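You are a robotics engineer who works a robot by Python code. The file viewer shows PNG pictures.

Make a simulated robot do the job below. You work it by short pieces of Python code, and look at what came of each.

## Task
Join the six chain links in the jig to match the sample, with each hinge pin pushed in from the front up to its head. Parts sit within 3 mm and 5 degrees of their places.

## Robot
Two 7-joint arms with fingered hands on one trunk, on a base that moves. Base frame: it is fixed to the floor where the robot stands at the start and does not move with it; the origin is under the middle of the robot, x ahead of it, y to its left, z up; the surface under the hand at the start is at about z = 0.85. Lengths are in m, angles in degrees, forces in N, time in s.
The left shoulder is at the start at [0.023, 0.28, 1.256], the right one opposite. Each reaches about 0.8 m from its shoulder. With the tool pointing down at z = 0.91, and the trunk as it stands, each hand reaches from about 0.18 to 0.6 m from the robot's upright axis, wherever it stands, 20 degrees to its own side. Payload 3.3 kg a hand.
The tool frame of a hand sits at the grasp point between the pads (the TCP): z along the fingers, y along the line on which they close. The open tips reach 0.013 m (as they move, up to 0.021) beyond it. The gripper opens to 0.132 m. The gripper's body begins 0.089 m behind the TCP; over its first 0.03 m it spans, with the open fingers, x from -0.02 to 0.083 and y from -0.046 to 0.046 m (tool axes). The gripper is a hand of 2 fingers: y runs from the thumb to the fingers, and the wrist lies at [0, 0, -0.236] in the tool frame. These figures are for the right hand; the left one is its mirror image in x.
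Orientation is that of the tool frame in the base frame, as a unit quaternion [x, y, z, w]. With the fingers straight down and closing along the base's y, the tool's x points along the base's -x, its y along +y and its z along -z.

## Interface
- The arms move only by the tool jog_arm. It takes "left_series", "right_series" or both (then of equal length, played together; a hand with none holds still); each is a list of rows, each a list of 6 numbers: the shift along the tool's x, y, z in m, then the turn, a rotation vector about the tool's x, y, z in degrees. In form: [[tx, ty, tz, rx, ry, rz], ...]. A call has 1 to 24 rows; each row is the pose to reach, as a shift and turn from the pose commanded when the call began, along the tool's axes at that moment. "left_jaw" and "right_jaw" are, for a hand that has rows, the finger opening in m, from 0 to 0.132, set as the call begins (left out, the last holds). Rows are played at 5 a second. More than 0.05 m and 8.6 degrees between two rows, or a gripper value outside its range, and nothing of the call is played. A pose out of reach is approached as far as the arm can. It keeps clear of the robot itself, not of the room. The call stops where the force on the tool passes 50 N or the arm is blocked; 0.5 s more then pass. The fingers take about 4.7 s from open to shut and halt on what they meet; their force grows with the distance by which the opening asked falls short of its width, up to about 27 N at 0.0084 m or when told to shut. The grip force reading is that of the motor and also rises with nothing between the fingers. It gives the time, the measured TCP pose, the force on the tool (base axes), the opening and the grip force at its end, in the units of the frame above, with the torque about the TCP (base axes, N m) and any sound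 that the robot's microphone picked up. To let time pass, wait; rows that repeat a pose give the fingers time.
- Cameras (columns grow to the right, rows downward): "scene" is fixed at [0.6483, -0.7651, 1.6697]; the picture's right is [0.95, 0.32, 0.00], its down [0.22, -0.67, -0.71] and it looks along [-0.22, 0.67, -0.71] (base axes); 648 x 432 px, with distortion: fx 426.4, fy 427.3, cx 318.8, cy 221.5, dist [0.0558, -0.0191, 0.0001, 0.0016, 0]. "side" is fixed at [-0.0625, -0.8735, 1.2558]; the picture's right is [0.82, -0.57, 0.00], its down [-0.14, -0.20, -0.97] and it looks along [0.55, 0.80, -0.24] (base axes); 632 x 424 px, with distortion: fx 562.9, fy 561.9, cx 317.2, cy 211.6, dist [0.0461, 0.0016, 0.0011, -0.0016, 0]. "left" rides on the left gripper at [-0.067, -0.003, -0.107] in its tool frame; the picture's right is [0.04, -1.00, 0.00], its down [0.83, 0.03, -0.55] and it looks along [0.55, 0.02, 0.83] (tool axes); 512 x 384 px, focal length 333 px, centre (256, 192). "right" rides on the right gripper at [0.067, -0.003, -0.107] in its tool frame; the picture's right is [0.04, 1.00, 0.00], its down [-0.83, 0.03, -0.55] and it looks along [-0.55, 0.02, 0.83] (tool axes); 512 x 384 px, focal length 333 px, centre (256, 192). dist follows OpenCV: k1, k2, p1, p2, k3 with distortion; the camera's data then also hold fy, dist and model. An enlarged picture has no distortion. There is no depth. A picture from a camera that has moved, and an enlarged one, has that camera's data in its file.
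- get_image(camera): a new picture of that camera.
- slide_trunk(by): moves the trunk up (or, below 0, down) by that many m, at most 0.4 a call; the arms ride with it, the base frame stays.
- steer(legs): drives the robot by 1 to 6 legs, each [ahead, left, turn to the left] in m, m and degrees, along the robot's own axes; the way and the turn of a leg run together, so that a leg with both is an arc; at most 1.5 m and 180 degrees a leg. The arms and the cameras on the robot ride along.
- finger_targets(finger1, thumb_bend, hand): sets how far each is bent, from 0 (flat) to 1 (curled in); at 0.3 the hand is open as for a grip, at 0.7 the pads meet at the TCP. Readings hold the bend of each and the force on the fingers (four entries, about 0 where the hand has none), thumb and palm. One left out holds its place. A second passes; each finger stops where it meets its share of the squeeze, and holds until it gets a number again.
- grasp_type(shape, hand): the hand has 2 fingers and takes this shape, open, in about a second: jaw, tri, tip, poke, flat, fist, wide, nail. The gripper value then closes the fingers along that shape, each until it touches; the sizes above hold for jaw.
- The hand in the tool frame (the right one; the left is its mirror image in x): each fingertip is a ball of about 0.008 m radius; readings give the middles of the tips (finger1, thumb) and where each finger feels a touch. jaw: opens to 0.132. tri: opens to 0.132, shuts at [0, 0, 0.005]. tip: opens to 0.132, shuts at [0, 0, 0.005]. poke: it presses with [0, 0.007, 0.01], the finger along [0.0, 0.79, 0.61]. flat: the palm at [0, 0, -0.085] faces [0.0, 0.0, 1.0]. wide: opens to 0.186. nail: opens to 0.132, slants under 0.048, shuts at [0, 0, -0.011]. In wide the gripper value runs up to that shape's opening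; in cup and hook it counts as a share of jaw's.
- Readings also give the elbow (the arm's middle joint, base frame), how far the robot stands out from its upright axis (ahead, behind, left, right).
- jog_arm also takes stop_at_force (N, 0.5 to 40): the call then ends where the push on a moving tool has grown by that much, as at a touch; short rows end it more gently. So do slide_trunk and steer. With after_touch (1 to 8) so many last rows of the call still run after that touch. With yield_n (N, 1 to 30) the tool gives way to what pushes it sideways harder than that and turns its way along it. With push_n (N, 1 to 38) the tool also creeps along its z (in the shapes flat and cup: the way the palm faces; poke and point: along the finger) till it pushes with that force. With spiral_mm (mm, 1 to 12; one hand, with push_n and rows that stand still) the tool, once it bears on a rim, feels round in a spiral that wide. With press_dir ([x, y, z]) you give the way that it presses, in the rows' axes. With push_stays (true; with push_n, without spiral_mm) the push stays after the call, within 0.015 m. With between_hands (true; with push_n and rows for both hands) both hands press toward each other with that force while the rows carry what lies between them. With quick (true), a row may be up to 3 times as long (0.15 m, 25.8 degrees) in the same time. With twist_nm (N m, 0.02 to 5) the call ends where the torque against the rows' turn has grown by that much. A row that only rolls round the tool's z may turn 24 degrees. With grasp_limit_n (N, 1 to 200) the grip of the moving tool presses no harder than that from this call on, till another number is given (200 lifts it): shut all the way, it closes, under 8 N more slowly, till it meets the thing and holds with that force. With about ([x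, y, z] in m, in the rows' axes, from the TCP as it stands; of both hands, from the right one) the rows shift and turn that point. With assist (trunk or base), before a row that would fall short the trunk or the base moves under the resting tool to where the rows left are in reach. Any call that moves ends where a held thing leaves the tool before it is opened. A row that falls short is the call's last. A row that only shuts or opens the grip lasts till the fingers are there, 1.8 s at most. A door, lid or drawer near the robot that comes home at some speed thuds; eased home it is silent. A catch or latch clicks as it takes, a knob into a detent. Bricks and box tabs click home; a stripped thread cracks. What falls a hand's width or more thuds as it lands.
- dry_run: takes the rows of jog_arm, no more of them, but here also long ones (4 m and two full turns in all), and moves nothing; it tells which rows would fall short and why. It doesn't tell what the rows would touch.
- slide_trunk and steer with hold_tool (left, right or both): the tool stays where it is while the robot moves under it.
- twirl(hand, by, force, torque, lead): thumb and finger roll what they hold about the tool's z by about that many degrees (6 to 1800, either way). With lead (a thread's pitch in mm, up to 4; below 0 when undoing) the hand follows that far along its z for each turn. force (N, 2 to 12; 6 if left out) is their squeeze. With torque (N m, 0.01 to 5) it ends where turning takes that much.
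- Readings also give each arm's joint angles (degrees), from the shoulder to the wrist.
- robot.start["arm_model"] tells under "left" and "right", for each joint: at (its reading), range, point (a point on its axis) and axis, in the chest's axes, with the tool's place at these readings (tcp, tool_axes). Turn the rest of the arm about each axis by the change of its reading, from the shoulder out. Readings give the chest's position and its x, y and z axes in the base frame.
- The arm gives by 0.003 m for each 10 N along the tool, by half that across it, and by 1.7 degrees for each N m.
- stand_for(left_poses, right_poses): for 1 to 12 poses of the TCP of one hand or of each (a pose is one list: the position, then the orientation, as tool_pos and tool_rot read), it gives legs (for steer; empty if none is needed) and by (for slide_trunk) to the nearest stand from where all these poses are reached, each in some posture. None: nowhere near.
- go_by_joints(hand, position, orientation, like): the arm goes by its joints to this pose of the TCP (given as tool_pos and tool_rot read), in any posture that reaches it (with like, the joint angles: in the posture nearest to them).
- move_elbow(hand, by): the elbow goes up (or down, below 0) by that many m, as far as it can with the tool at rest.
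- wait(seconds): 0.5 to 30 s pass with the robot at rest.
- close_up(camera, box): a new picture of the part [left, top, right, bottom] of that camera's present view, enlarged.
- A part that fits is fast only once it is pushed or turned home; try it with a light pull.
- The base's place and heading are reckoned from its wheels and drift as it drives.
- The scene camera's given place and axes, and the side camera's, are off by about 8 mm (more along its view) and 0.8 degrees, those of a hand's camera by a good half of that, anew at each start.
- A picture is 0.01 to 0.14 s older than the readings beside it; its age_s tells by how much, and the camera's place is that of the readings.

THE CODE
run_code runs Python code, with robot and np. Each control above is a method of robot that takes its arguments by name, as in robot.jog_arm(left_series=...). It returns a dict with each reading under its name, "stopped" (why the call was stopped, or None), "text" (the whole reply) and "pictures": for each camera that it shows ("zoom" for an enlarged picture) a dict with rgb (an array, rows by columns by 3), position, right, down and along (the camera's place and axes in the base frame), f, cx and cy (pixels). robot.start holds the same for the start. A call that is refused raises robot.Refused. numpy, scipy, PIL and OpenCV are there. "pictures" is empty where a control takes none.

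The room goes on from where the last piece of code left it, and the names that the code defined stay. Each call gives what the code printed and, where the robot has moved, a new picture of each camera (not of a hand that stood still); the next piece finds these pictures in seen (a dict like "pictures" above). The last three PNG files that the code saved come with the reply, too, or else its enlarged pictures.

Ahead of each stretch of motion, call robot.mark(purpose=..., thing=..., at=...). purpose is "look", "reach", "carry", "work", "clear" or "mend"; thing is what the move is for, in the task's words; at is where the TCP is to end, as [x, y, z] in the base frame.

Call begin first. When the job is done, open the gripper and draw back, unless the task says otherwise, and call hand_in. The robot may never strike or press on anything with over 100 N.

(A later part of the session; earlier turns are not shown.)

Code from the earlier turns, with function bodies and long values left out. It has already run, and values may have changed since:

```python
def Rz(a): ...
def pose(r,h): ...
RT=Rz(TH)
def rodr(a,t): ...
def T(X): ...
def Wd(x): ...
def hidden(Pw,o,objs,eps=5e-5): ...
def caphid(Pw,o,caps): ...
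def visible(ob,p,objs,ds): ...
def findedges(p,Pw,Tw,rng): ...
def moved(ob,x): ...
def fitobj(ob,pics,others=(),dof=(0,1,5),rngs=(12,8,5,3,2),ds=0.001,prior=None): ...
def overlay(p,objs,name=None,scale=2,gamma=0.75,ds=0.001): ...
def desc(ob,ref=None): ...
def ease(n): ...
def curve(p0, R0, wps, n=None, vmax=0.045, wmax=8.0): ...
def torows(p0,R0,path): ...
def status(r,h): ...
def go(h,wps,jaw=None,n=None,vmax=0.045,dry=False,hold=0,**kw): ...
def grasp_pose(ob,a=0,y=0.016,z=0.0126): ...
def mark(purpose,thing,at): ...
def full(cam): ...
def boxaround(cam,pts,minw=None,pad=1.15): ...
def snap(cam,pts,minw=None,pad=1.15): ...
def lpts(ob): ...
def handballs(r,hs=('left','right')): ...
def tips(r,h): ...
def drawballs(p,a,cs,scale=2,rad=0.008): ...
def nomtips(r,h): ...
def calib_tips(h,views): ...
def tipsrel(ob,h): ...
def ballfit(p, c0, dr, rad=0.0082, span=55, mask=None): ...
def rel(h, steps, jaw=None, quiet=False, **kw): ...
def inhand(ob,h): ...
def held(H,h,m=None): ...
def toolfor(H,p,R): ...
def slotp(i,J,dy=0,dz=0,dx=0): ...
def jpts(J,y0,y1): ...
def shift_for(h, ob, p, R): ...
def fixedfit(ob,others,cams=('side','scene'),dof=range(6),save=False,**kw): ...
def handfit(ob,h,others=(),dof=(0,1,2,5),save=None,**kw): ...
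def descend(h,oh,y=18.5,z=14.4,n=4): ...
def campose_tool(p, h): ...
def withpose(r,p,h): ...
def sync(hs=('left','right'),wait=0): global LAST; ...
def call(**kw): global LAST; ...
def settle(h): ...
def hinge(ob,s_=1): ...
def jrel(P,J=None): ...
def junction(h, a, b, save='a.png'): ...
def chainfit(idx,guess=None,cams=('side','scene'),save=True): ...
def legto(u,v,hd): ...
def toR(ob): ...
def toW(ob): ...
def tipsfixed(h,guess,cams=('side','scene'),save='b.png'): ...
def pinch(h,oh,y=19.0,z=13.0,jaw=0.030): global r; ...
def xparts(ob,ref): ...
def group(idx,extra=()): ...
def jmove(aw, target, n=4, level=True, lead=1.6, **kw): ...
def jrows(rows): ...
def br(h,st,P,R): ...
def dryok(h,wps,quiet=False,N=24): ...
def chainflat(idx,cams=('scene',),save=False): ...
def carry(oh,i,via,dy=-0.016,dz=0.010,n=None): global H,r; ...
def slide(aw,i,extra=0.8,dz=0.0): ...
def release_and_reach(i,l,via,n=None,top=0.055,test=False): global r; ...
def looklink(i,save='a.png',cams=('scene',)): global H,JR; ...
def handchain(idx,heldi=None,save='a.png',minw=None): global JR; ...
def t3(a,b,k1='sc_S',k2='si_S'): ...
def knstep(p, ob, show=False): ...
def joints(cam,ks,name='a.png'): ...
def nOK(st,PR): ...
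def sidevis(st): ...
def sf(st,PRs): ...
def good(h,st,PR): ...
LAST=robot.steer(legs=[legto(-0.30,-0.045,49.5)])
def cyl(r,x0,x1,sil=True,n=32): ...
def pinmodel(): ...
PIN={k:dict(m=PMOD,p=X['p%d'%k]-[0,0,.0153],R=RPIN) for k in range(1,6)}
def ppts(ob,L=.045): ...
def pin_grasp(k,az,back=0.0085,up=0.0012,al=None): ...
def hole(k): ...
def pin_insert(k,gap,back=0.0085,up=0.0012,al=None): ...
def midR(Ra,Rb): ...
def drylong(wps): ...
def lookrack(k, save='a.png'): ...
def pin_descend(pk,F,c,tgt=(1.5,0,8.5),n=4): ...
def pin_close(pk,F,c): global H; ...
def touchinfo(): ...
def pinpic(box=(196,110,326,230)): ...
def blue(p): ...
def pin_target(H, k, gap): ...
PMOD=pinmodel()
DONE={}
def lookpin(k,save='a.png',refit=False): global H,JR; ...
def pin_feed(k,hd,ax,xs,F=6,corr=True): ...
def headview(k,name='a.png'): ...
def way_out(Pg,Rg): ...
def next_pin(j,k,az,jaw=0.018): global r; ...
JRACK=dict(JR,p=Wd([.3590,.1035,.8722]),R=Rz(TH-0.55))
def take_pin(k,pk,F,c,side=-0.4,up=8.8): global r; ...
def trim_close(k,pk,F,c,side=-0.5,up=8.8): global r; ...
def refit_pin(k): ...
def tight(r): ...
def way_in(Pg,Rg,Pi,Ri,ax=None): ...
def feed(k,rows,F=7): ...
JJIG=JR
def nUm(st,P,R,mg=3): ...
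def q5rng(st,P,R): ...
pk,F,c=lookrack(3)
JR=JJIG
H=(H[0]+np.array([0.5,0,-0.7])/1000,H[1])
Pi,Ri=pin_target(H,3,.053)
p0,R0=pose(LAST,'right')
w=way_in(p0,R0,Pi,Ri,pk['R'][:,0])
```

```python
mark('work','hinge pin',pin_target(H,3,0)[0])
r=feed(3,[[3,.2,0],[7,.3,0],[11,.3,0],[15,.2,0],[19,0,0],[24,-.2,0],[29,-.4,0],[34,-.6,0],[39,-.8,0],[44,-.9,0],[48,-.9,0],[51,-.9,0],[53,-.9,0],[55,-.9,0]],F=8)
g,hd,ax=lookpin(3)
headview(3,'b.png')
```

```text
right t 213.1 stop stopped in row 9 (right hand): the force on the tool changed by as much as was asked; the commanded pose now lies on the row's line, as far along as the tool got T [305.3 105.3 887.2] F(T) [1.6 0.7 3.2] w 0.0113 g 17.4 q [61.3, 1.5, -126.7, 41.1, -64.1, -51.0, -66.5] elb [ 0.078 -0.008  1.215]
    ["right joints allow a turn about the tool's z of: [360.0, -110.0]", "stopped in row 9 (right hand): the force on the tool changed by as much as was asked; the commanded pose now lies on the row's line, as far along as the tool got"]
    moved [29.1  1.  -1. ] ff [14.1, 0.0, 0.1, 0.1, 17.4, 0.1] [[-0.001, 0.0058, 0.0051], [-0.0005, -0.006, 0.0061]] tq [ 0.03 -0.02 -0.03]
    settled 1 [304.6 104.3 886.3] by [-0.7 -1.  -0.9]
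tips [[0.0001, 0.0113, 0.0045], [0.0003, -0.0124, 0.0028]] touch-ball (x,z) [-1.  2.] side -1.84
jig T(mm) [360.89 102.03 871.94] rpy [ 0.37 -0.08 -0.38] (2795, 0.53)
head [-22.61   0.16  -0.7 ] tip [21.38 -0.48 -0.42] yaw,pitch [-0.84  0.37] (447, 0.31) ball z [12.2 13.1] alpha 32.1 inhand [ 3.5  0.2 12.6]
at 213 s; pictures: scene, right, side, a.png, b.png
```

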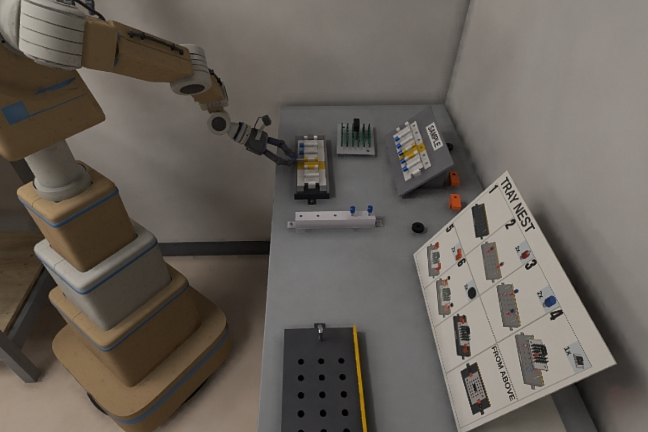

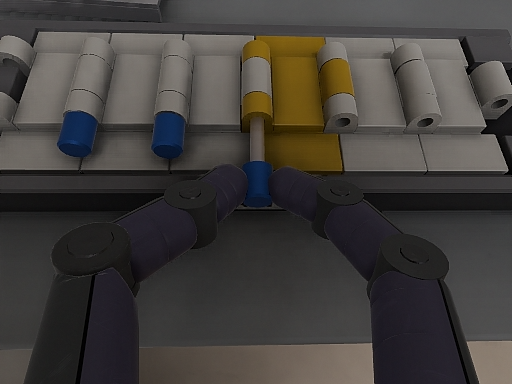

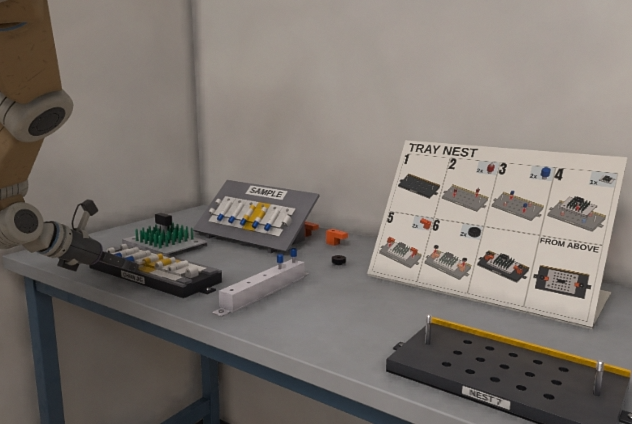

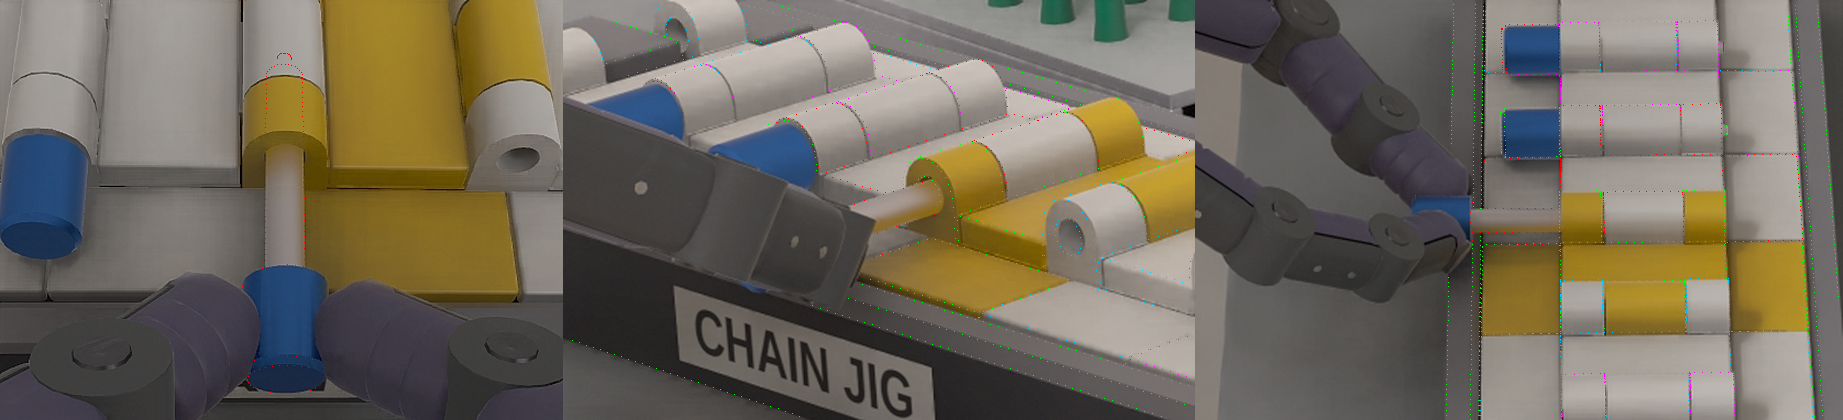

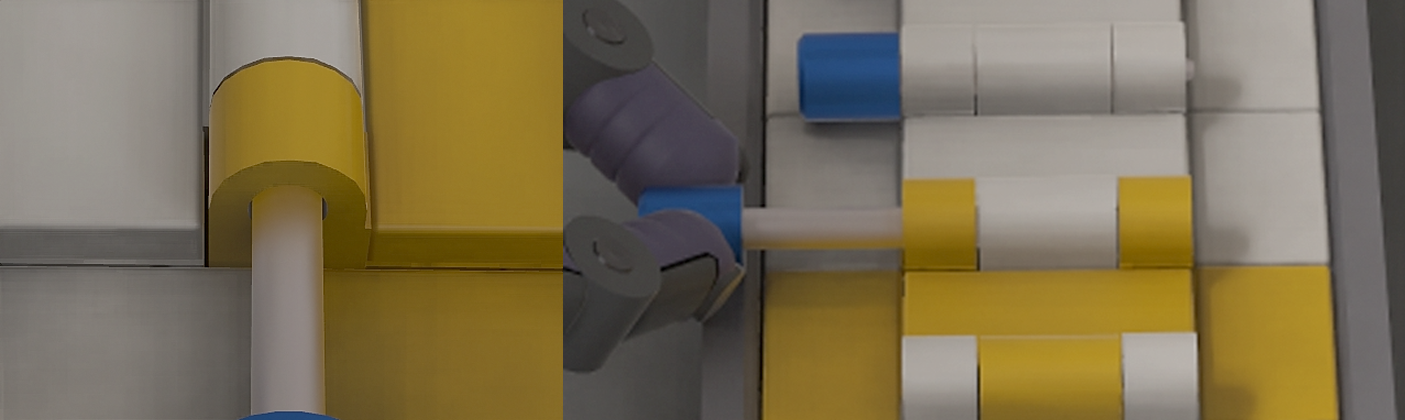

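```python
r=feed(3,[[2,0,1.3],[6,-.2,1.5],[10,-.4,1.5],[14,-.6,1.5],[18,-.7,1.4],[21,-.7,1.3],[23.5,-.7,1.2],[25.5,-.7,1.2],[27,-.7,1.2]],F=9)
g,hd,ax=lookpin(3)
headview(3,'b.png')
```

```text
right t 215.2 stop None T [329.3 102.4 888.5] F(T) [-3.3  0.4 -1.3] w 0.0113 g 16.8 q [61.9, 4.6, -125.3, 40.4, -59.0, -50.8, -73.1] elb [ 0.091 -0.017  1.218]
    ["right joints allow a turn about the tool's z of: [360.0, -110.0]"]
    moved [24.7 -1.9  2.2] ff [14.6, 0.0, 0.0, 0.0, 15.1, 0.0] [[-0.0009, 0.0063, 0.0052], [-0.0017, -0.0058, 0.0032]] tq [ 0.04  0.03 -0.01]
    settled 1 [329.8 103.2 888.7] by [0.5 0.8 0.2]
tips [[0.0001, 0.0113, 0.0045], [0.0003, -0.0124, 0.0028]] touch-ball (x,z) [-1.5  0.6] side -1.56
jig T(mm) [362.13 101.64 873.01] rpy [ 0.09  0.01 -0.58] (2196, 0.5)
head [ 1.36 -0.5  -0.32] tip [45.34 -0.94 -1.25] yaw,pitch [-0.57 -1.2 ] (100, 0.2) ball z [13.4 14.4] alpha 30.7 inhand [ 2.8  0.2 13. ]
at 215 s; pictures: scene, right, side, a.png, b.png
```

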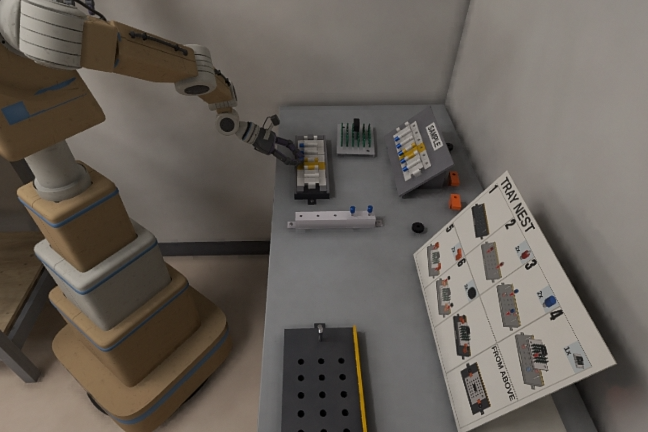

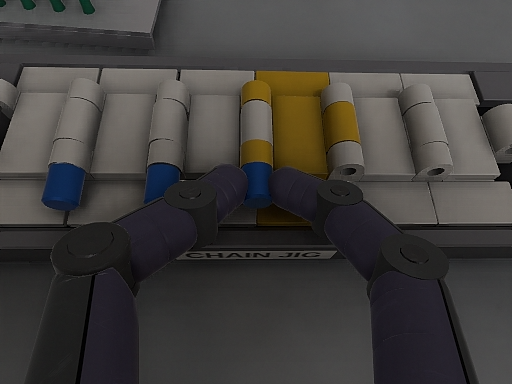

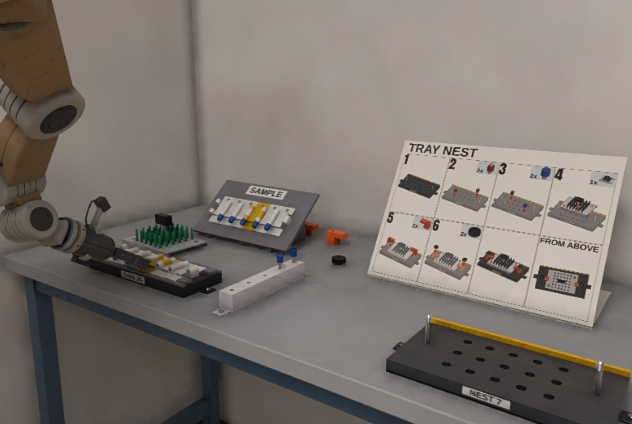

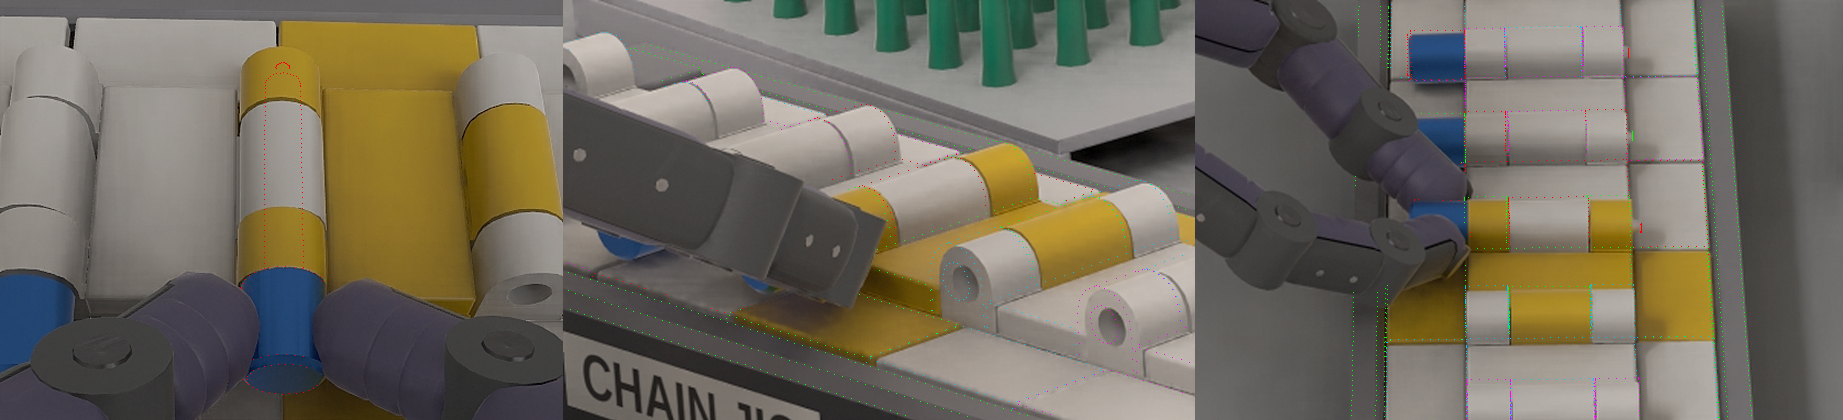

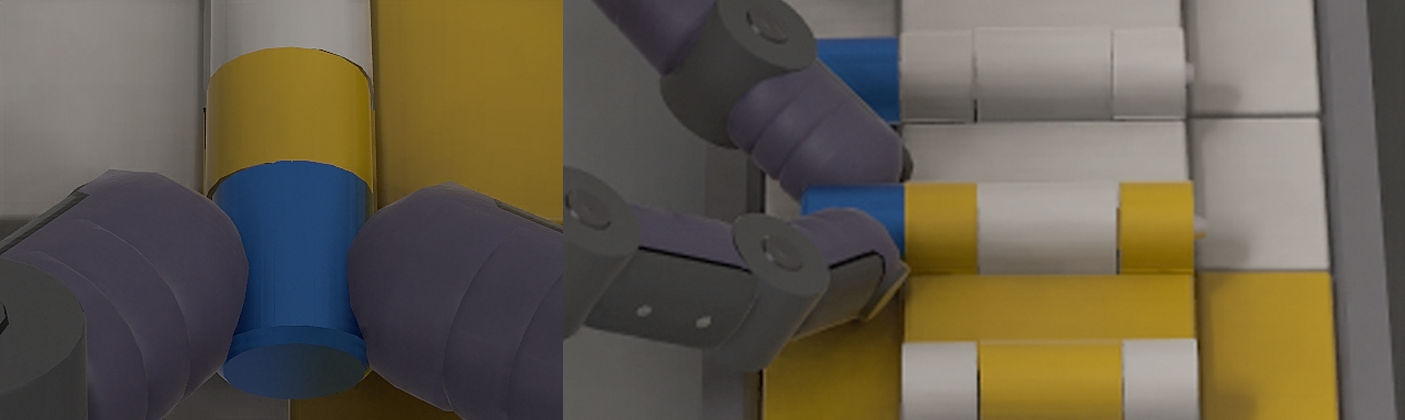

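```python
JJIG=JR; JR=JRACK
pk,F,c=next_pin(3,4,-140)
chainflat([1,2,3],cams=('side',)); chainflat([4,5,6],cams=('side',))
```

```text
29 every row is in reach
right t 216.9 stop None T [329.3 102.9 890. ] F(T) [-0.7 -0.5 -0.8] w 0.018 g 0.1 q [62.2, 4.7, -125.2, 41.0, -59.6, -51.1, -72.6] elb [ 0.093 -0.019  1.225]
    ["right joints allow a turn about the tool's z of: [360.0, -110.0]"]
    moved [-0.5 -0.3  1.3] ff [0.0, 0.0, 0.0, 0.0, 0.0, 0.1] None tq [-0.01  0.   -0.03]
right t 224.1 stop None T [ 457.  -145.7  928.8] F(T) [ 0.6 -0.7 -0.4] w 0.0247 g 0.0 q [58.4, 77.3, -100.8, 71.0, -16.2, 1.1, 10.0] elb [ 0.193 -0.327  1.323]
    ["right joints allow a turn about the tool's z of: [170.0, -190.0]"]
    settled 1 [ 456.2 -144.6  929.7] by [-0.8  1.   0.9]
rack T(mm) [ 417.22 -141.35  884.49] rpy [ 0.    0.   -0.61] (655, 0.46) expected T(mm) [ 416.44 -142.26  884.4 ] rpy [ 0.    0.   -0.55] None
tips (side,close,up) [[  3.19  23.29  27.65]
 [  3.12 -18.71  27.53]]
1 rel(mm) [ 0.52 96.01 -0.15] rpy [0.   0.   0.33] (329, 0.4)
2 rel(mm) [ 0.61 57.15 -0.15] rpy [0.   0.   1.04] (280, 0.43)
3 rel(mm) [ 0.62 18.64 -0.15] rpy [0.   0.   0.18] (285, 0.43)
4 rel(mm) [  0.23 -19.62  -0.15] rpy [-0.  0. -0.] (348, 0.47)
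5 rel(mm) [  0.17 -57.57  -0.15] rpy [0.   0.   0.41] (316, 0.4)
6 rel(mm) [  0.19 -95.24  -0.15] rpy [0.   0.   0.28] (353, 0.45)
at 224 s; pictures: scene, right, side, a.png
```

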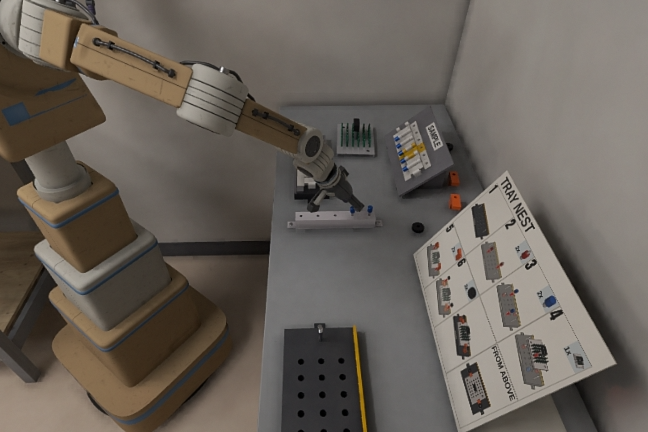

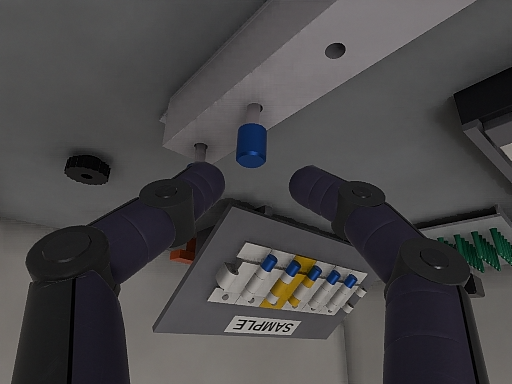

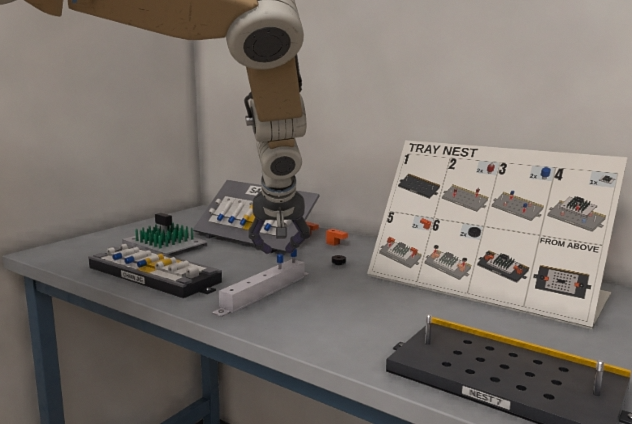

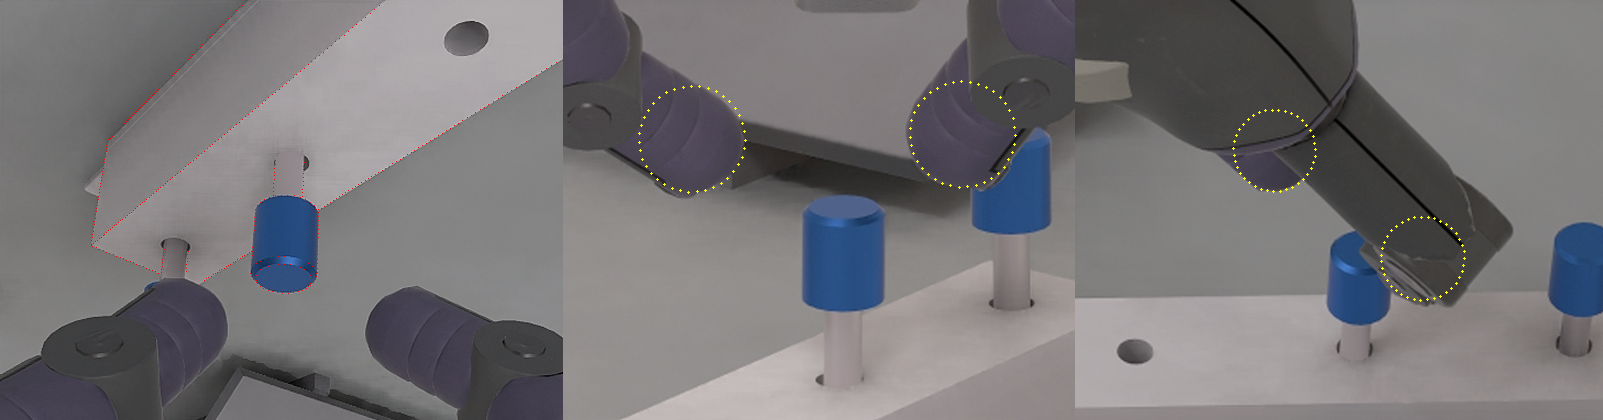

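```python
for j in DONE: DONE[j]=dict(m=PMOD,p=hole(j),R=RT.copy())
pin_descend(pk,F,c,tgt=(-0.1,0,9.2))
pk,F,c=lookrack(4)
```

```text
right t 225.2 stop None T [ 461.4 -143.9  912.2] F(T) [ 0.5 -0.1  0.3] w 0.0247 g 0.0 q [58.7, 73.6, -105.9, 65.9, -12.0, 3.2, 12.2] elb [ 0.2   -0.312  1.31 ]
    ["right joints allow a turn about the tool's z of: [360.0, -200.0]"]
    moved [  5.2   0.8 -17.5] ff [0.1, 0.0, 0.0, 0.0, 0.1, 0.1] None tq [ 0.   -0.02 -0.03]
    settled 1 [ 459.6 -143.4  910.7] by [-1.8  0.5 -1.5]
rack T(mm) [ 416.92 -141.52  882.53] rpy [ 0.    0.   -0.62] (469, 0.42) expected T(mm) [ 416.44 -142.26  884.4 ] rpy [ 0.    0.   -0.55] None
tips (side,close,up) [[ -0.62  21.98  10.57]
 [ -0.65 -20.02  10.51]]
at 225 s; pictures: scene, right, side, a.png
```

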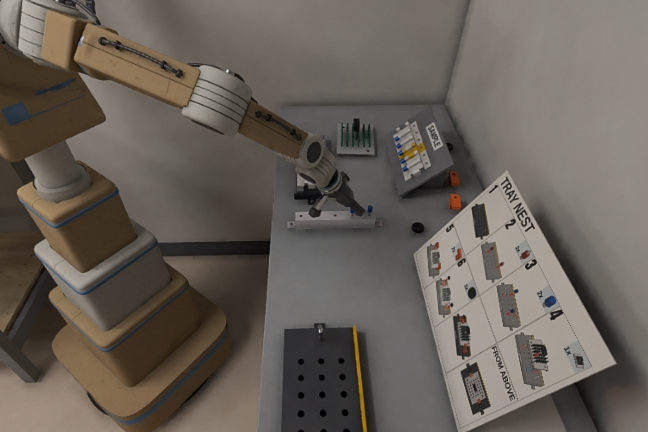

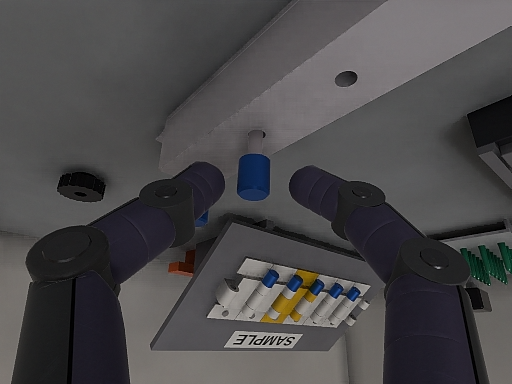

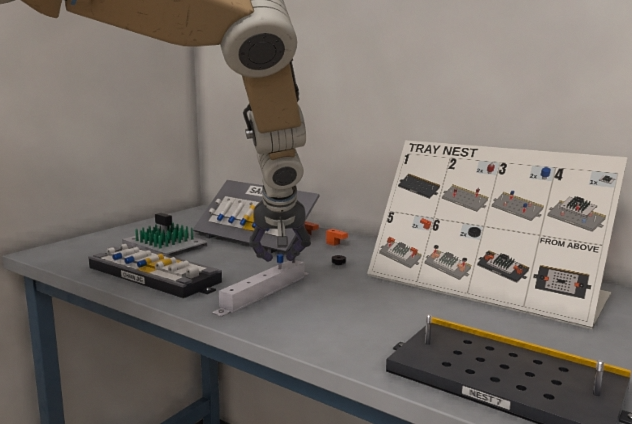

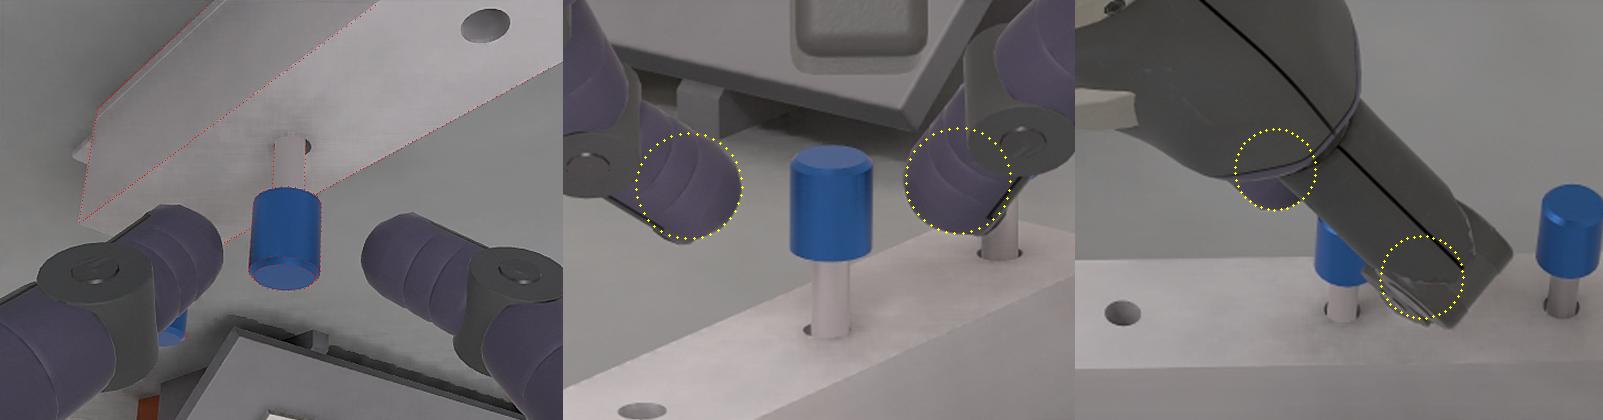

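```python
pk,F,c=trim_close(4,pk,F,c,side=0.6,up=9.6)
print(LAST['right_grip_width'],LAST['right_finger forces'])
```

```text
error [ 1.52 -1.13 -0.94]
right t 225.9 stop None T [ 462.2 -146.4  911.7] F(T) [0.4 0.9 0.8] w 0.0186 g 0.0 q [58.3, 73.6, -105.8, 65.7, -11.6, 3.3, 12.2] elb [ 0.199 -0.313  1.31 ]
    ["right joints allow a turn about the tool's z of: [360.0, -200.0]"]
    moved [ 2.6 -3.   1. ] ff [1.0, 0.0, 0.0, 0.0, 0.9, 0.0] [[-0.0027, 0.0051, 0.0039], [-0.0009, -0.008, 0.0043]] tq [0.01 0.02 0.04]
    settled 1 [ 459.4 -144.5  909.8] by [-2.8  1.9 -1.9]
rack T(mm) [ 418.02 -141.95  883.79] rpy [ 0.    0.   -0.32] (351, 0.51) expected T(mm) [ 416.44 -142.26  884.4 ] rpy [ 0.    0.   -0.55] None
tips (side,close,up) [[  1.    14.07   8.42]
 [  0.96 -11.83   8.37]]
error [-0.09 -1.28  1.2 ]
right t 227.6 stop None T [ 459.1 -148.5  910.5] F(T) [-6.1 -2.7  1.9] w 0.0105 g 16.7 q [58.3, 73.7, -105.9, 65.8, -11.7, 3.6, 12.2] elb [ 0.199 -0.313  1.31 ]
    ["right joints allow a turn about the tool's z of: [360.0, -200.0]"]
    moved [-0.3 -4.1  0.7] ff [13.3, 0.0, 0.0, 0.1, 14.0, 0.0] [[-0.0041, 0.0047, 0.0102], [-0.0036, -0.0038, 0.0054]] tq [ 0.04 -0.03  0.03]
    settled 1 [ 457.2 -145.3  911.1] by [-1.8  3.2  0.6]
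tips [[0.0001, 0.008, 0.0033], [0.0002, -0.006, 0.0016]] touch-ball (x,z) [-4.   5.4] side -6.23
rack T(mm) [ 415.93 -142.04  885.47] rpy [ 0.    0.   -0.47] (284, 0.29) expected T(mm) [ 416.44 -142.26  884.4 ] rpy [ 0.    0.   -0.55] None
tips (side,close,up) [[ 1.47  7.71  8.03]
 [ 1.44 -6.29  7.97]]
0.0105 [13.3, 0.0, 0.0, 0.1, 14.0, 0.0]
at 228 s; pictures: scene, right, side, a.png
```

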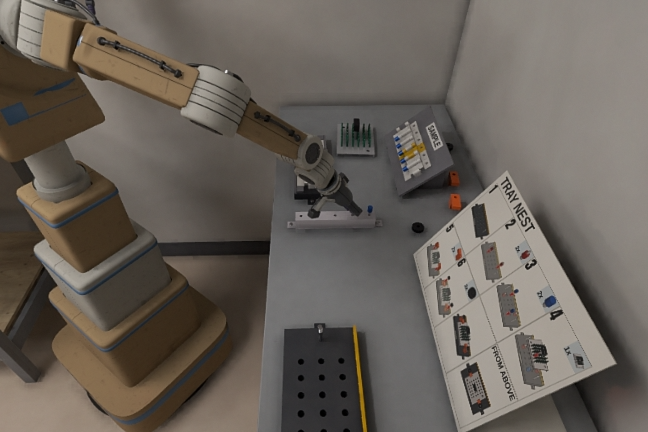

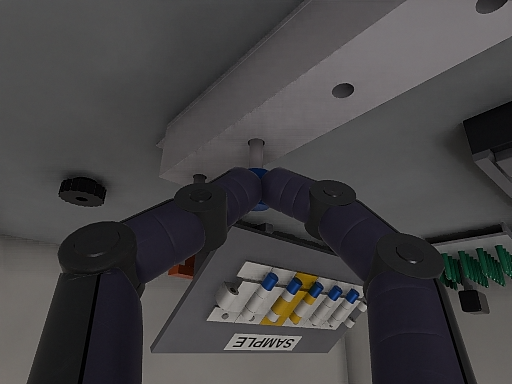

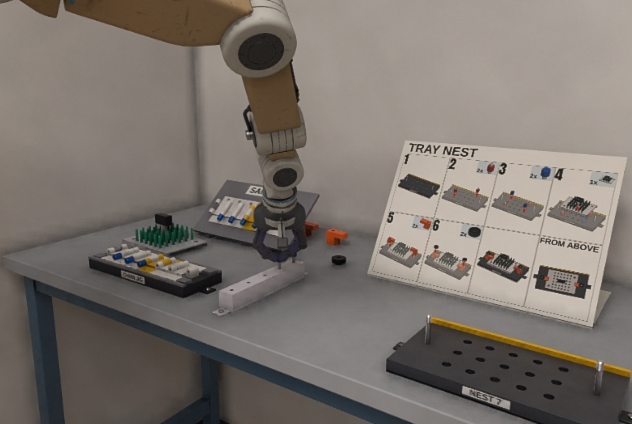

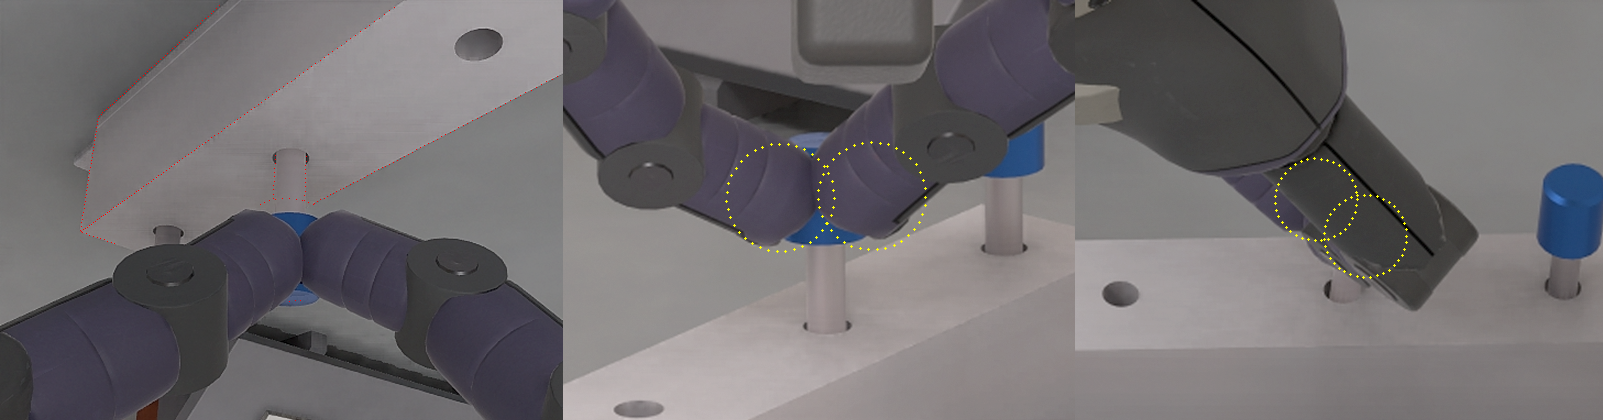

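```python
mark('mend','hinge pin',pose(LAST,'right')[0])
r=rel('right',[[0,0,0]]*4,jaw=0.026); settle('right')
PIN[4]=dict(PIN[4],p=PIN[4]['p']+Wd([.0025,.0025,0]))
refit_pin(4); refit_pin(4)
pk,F,c=lookrack(4)
print(np.degrees(pk['R'][:,0]@F))
```

```text
right t 229.9 stop None T [ 457.9 -145.9  911.9] F(T) [-0.1  1.3  0.1] w 0.0272 g 0.1 q [58.3, 74.2, -105.8, 66.6, -11.8, 3.2, 12.1] elb [ 0.195 -0.317  1.312]
    ["right joints allow a turn about the tool's z of: [170.0, -200.0]"]
    moved [ 0.7 -0.5  0.8] ff [0.0, 0.1, 0.0, 0.0, 0.0, 0.0] None tq [-0.02 -0.02  0.  ]
    settled 1 [ 456.6 -145.4  911.1] by [-1.4  0.4 -0.8]
pin [ 460.4514 -135.432   897.8598] [-3.1997 -3.2774] (363, 0.45) T(mm) [ 418.15 -141.34  884.72] rpy [ 0.    0.   -0.41] (580, 0.26)
pin [ 460.5474 -135.2815  897.8458] [-2.8228 -2.9382] (370, 0.45) T(mm) [ 418.2  -141.36  884.74] rpy [ 0.   0.  -0.4] (585, 0.26)
rack T(mm) [ 418.37 -141.13  884.64] rpy [ 0.    0.   -0.47] (497, 0.31) expected T(mm) [ 416.44 -142.26  884.4 ] rpy [ 0.    0.   -0.55] None
tips (side,close,up) [[  7.32  22.72   8.94]
 [  7.17 -21.98   8.7 ]]
[  4.0472  -0.7536 -57.1507]
at 230 s; pictures: scene, right, side, a.png
```

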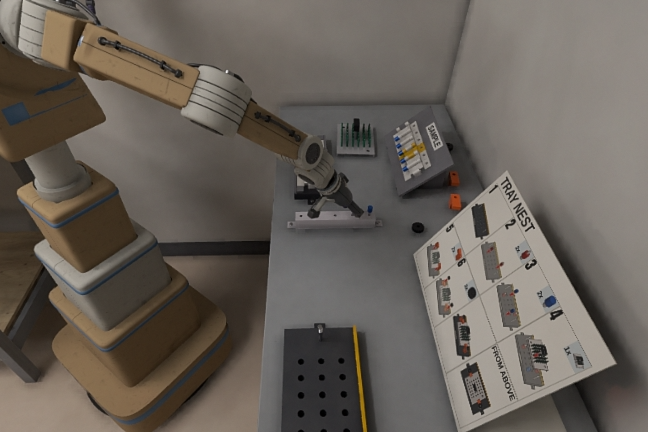

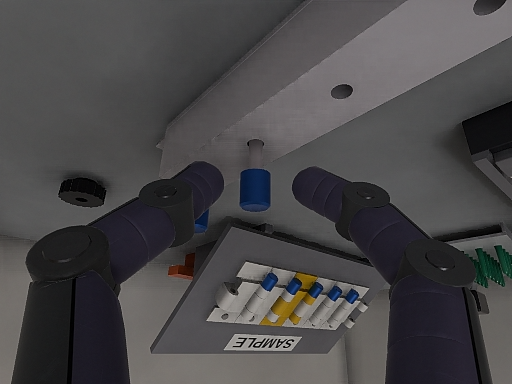

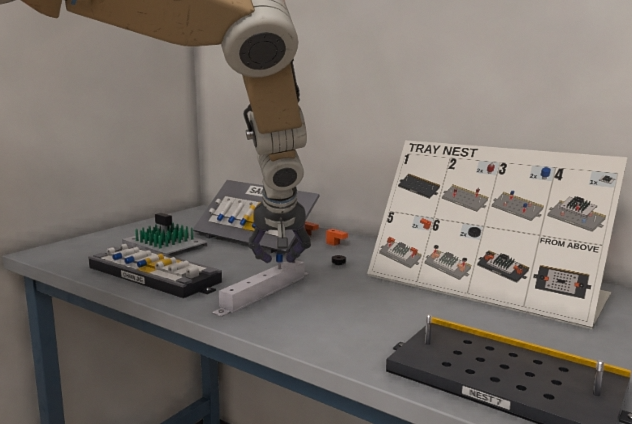

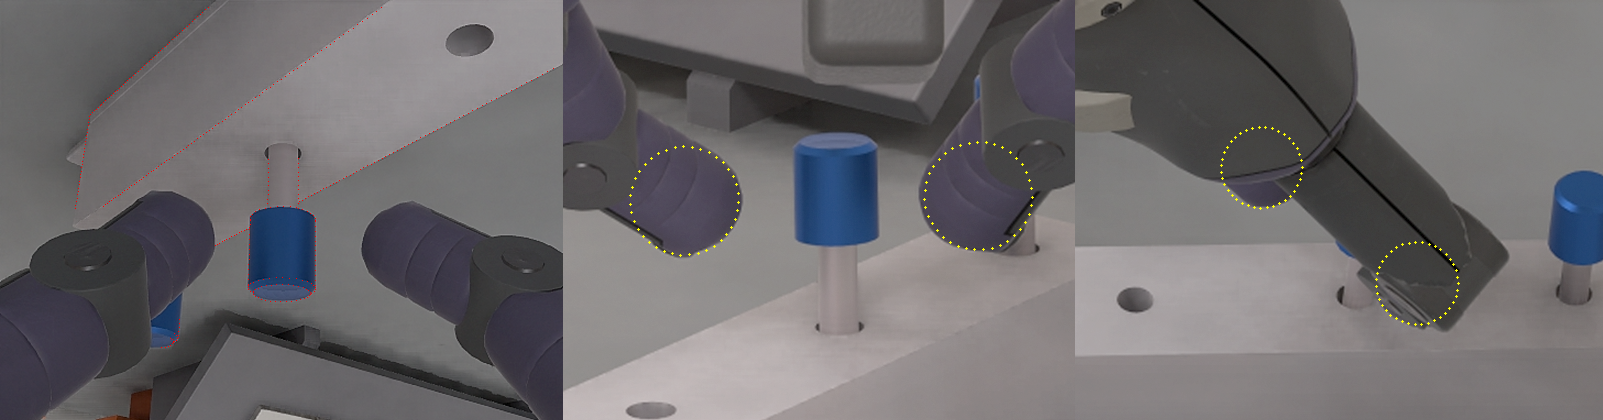

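```python
def tgt_err(pk,F,c,side=0.4,up=9.5):
    lean=-(pk['R'][:,0]@F)[:2]*up; return np.array([side+lean[0],lean[1],up])-(c-pk['p'])@F*1000
e=tgt_err(pk,F,c); print(e)
p0,R0=pose(LAST,'right')
R1=rodr(R0[:,1],np.radians(4))@R0
print(np.degrees(np.arccos(R0[:,2]@pk['R'][:,0])),np.degrees(np.arccos(R1[:,2]@pk['R'][:,0])))
assert abs(np.degrees(np.arccos(R1[:,2]@pk['R'][:,0]))-32)<1.5
P1=c+F@e/1000-R1[:,2]*0.0048
mark('mend','hinge pin',P1)
r=go('right',[(P1,R1)],n=3); settle('right')
pk,F,c=lookrack(4); print(tgt_err(pk,F,c))
```

```text
[-7.5143 -0.2431  0.6798]
35.91304307221046 31.9141582446339
right t 231.0 stop None T [ 468.5 -142.4  912.4] F(T) [1.  0.6 0. ] w 0.0272 g 0.1 q [61.9, 70.5, -105.7, 60.1, -19.4, 7.0, 11.1] elb [ 0.207 -0.297  1.309]
    ["right joints allow a turn about the tool's z of: [360.0, -200.0]"]
    err mm [ 5.7 -1.7  0.5] deg [ 0.11 -0.38 -0.01]
    settled 1 [ 467.1 -140.2  911.8] by [-1.3  2.2 -0.6]
rack T(mm) [ 419.39 -140.27  884.15] rpy [ 0.    0.   -0.51] (528, 0.45) expected T(mm) [ 416.44 -142.26  884.4 ] rpy [ 0.    0.   -0.55] None
tips (side,close,up) [[ -2.66  20.06   9.93]
 [ -2.72 -24.64   9.83]]
[ 2.4183  2.3816 -0.3772]
at 231 s; pictures: scene, right, side, a.png
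```

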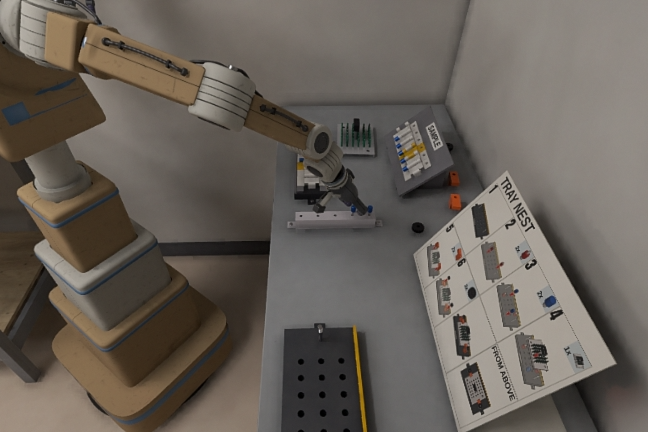

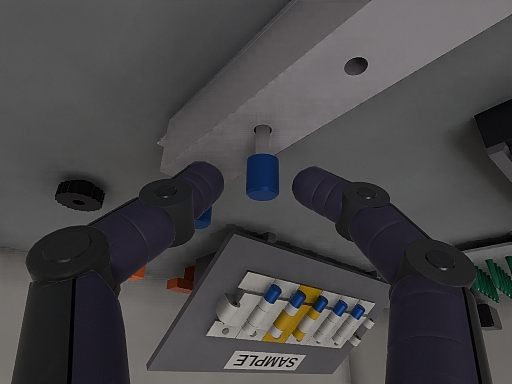

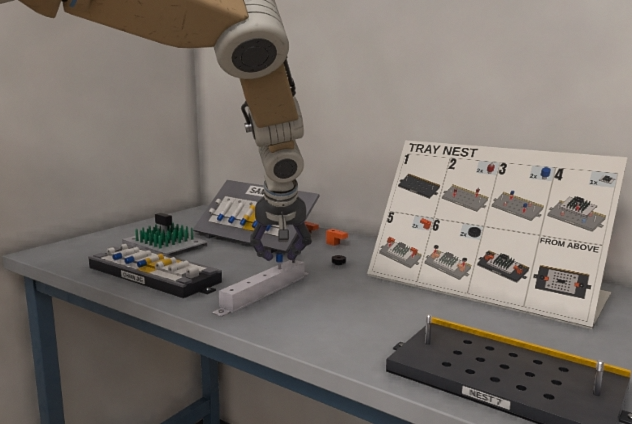

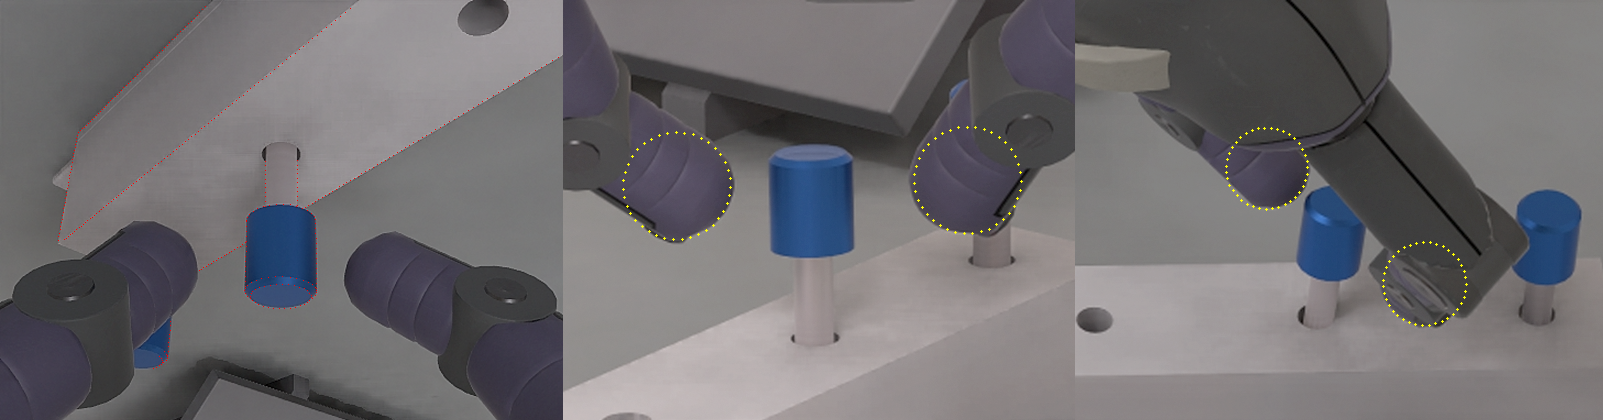

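```python
refit_pin(4); pk,F,c=lookrack(4,save=None); e=tgt_err(pk,F,c); print(e)
r=rel('right',[T(F@e)*0.85]); settle('right')
pk,F,c=lookrack(4); print(tgt_err(pk,F,c))
```

```text
pin [ 461.4868 -134.953   897.7825] [-2.9987 -2.2075] (562, 0.62) T(mm) [ 418.92 -140.37  884.24] rpy [ 0.    0.   -0.54] (563, 0.26)
rack T(mm) [ 418.67 -140.09  884.11] rpy [ 0.    0.   -0.75] (529, 0.55) expected T(mm) [ 416.44 -142.26  884.4 ] rpy [ 0.    0.   -0.55] None
tips (side,close,up) [[ -2.29  19.98  10.03]
 [ -2.35 -24.72   9.93]]
[ 2.1046  2.3541 -0.4763]
right t 231.4 stop None T [ 465.7 -140.7  910.1] F(T) [ 0.1 -0.  -0.3] w 0.0272 g 0.0 q [61.7, 70.7, -105.7, 60.9, -19.1, 6.4, 11.2] elb [ 0.203 -0.299  1.308]
    ["right joints allow a turn about the tool's z of: [360.0, -200.0]"]
    moved [-1.4 -0.5 -1.7] ff [0.0, 0.0, 0.0, 0.0, 0.1, 0.0] None tq [ 0.03 -0.03  0.  ]
    settled 1 [ 464.8 -138.3  910.1] by [-0.9  2.4 -0. ]
rack T(mm) [ 418.08 -139.23  883.29] rpy [ 0.    0.   -0.87] (483, 0.5) expected T(mm) [ 416.44 -142.26  884.4 ] rpy [ 0.    0.   -0.55] None
tips (side,close,up) [[ -1.68  21.92   9.08]
 [ -1.71 -22.78   9.03]]
[1.4772 0.4017 0.4488]
at 231 s; pictures: scene, side, a.png
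```

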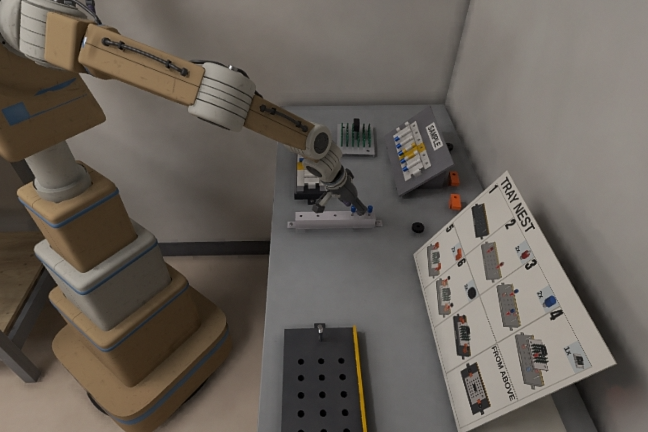

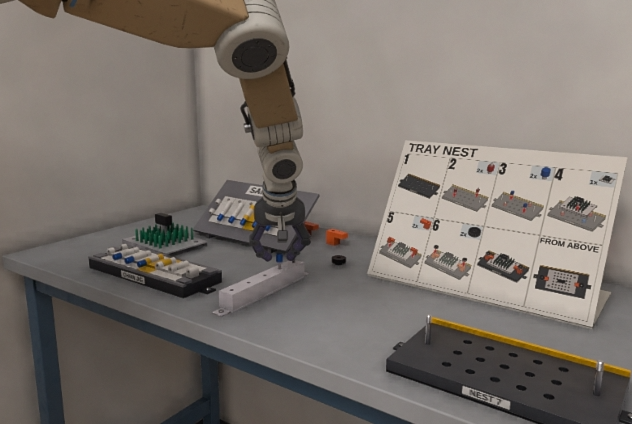

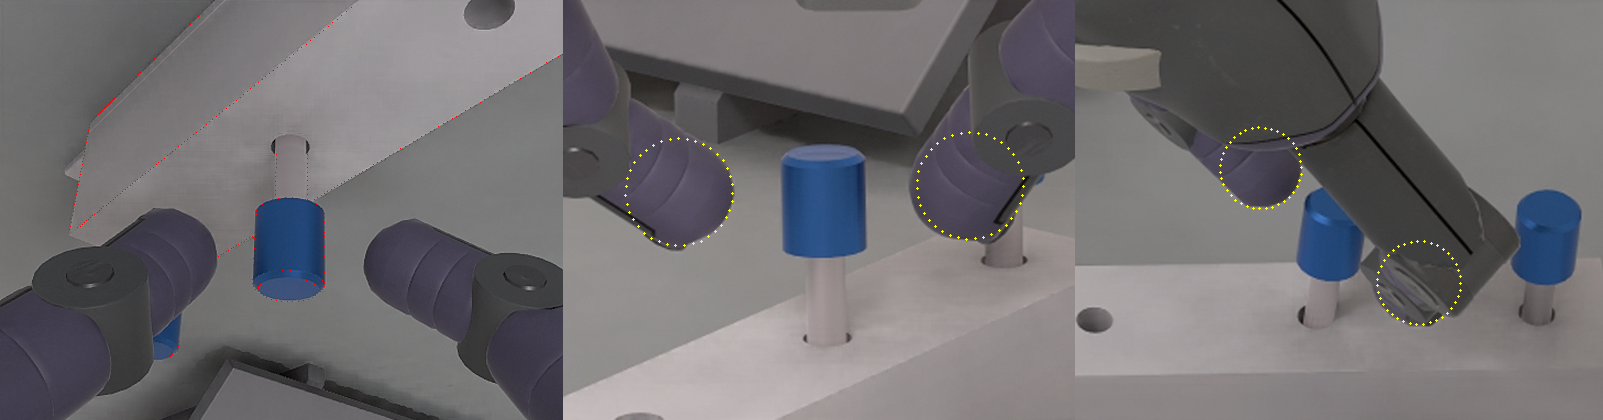

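```python
e=tgt_err(pk,F,c)
r=rel('right',[T(F@(e*[0.8,0.3,0.8]))]); settle('right')
pk,F,c=lookrack(4); print(tgt_err(pk,F,c))
```

```text
right t 231.9 stop None T [ 463.3 -140.8  912.9] F(T) [ 0.  -0.2 -0.9] w 0.0272 g 0.1 q [61.8, 71.1, -105.6, 61.7, -19.3, 5.9, 11.2] elb [ 0.206 -0.301  1.312]
    ["right joints allow a turn about the tool's z of: [360.0, -200.0]"]
    moved [-1.5 -2.5  2.8] ff [0.0, 0.0, 0.1, 0.1, 0.1, 0.0] None tq [ 0.02 -0.01 -0.03]
    settled 1 [ 463.2 -139.4  910.8] by [-0.1  1.4 -2.1]
rack T(mm) [ 417.65 -140.4   883.62] rpy [ 0.    0.   -0.78] (494, 0.52) expected T(mm) [ 416.44 -142.26  884.4 ] rpy [ 0.    0.   -0.55] None
tips (side,close,up) [[ -0.76  22.67   9.52]
 [ -0.78 -22.03   9.48]]
[ 0.5548 -0.3483 -0.0014]
at 232 s; pictures: scene, side, a.png
```

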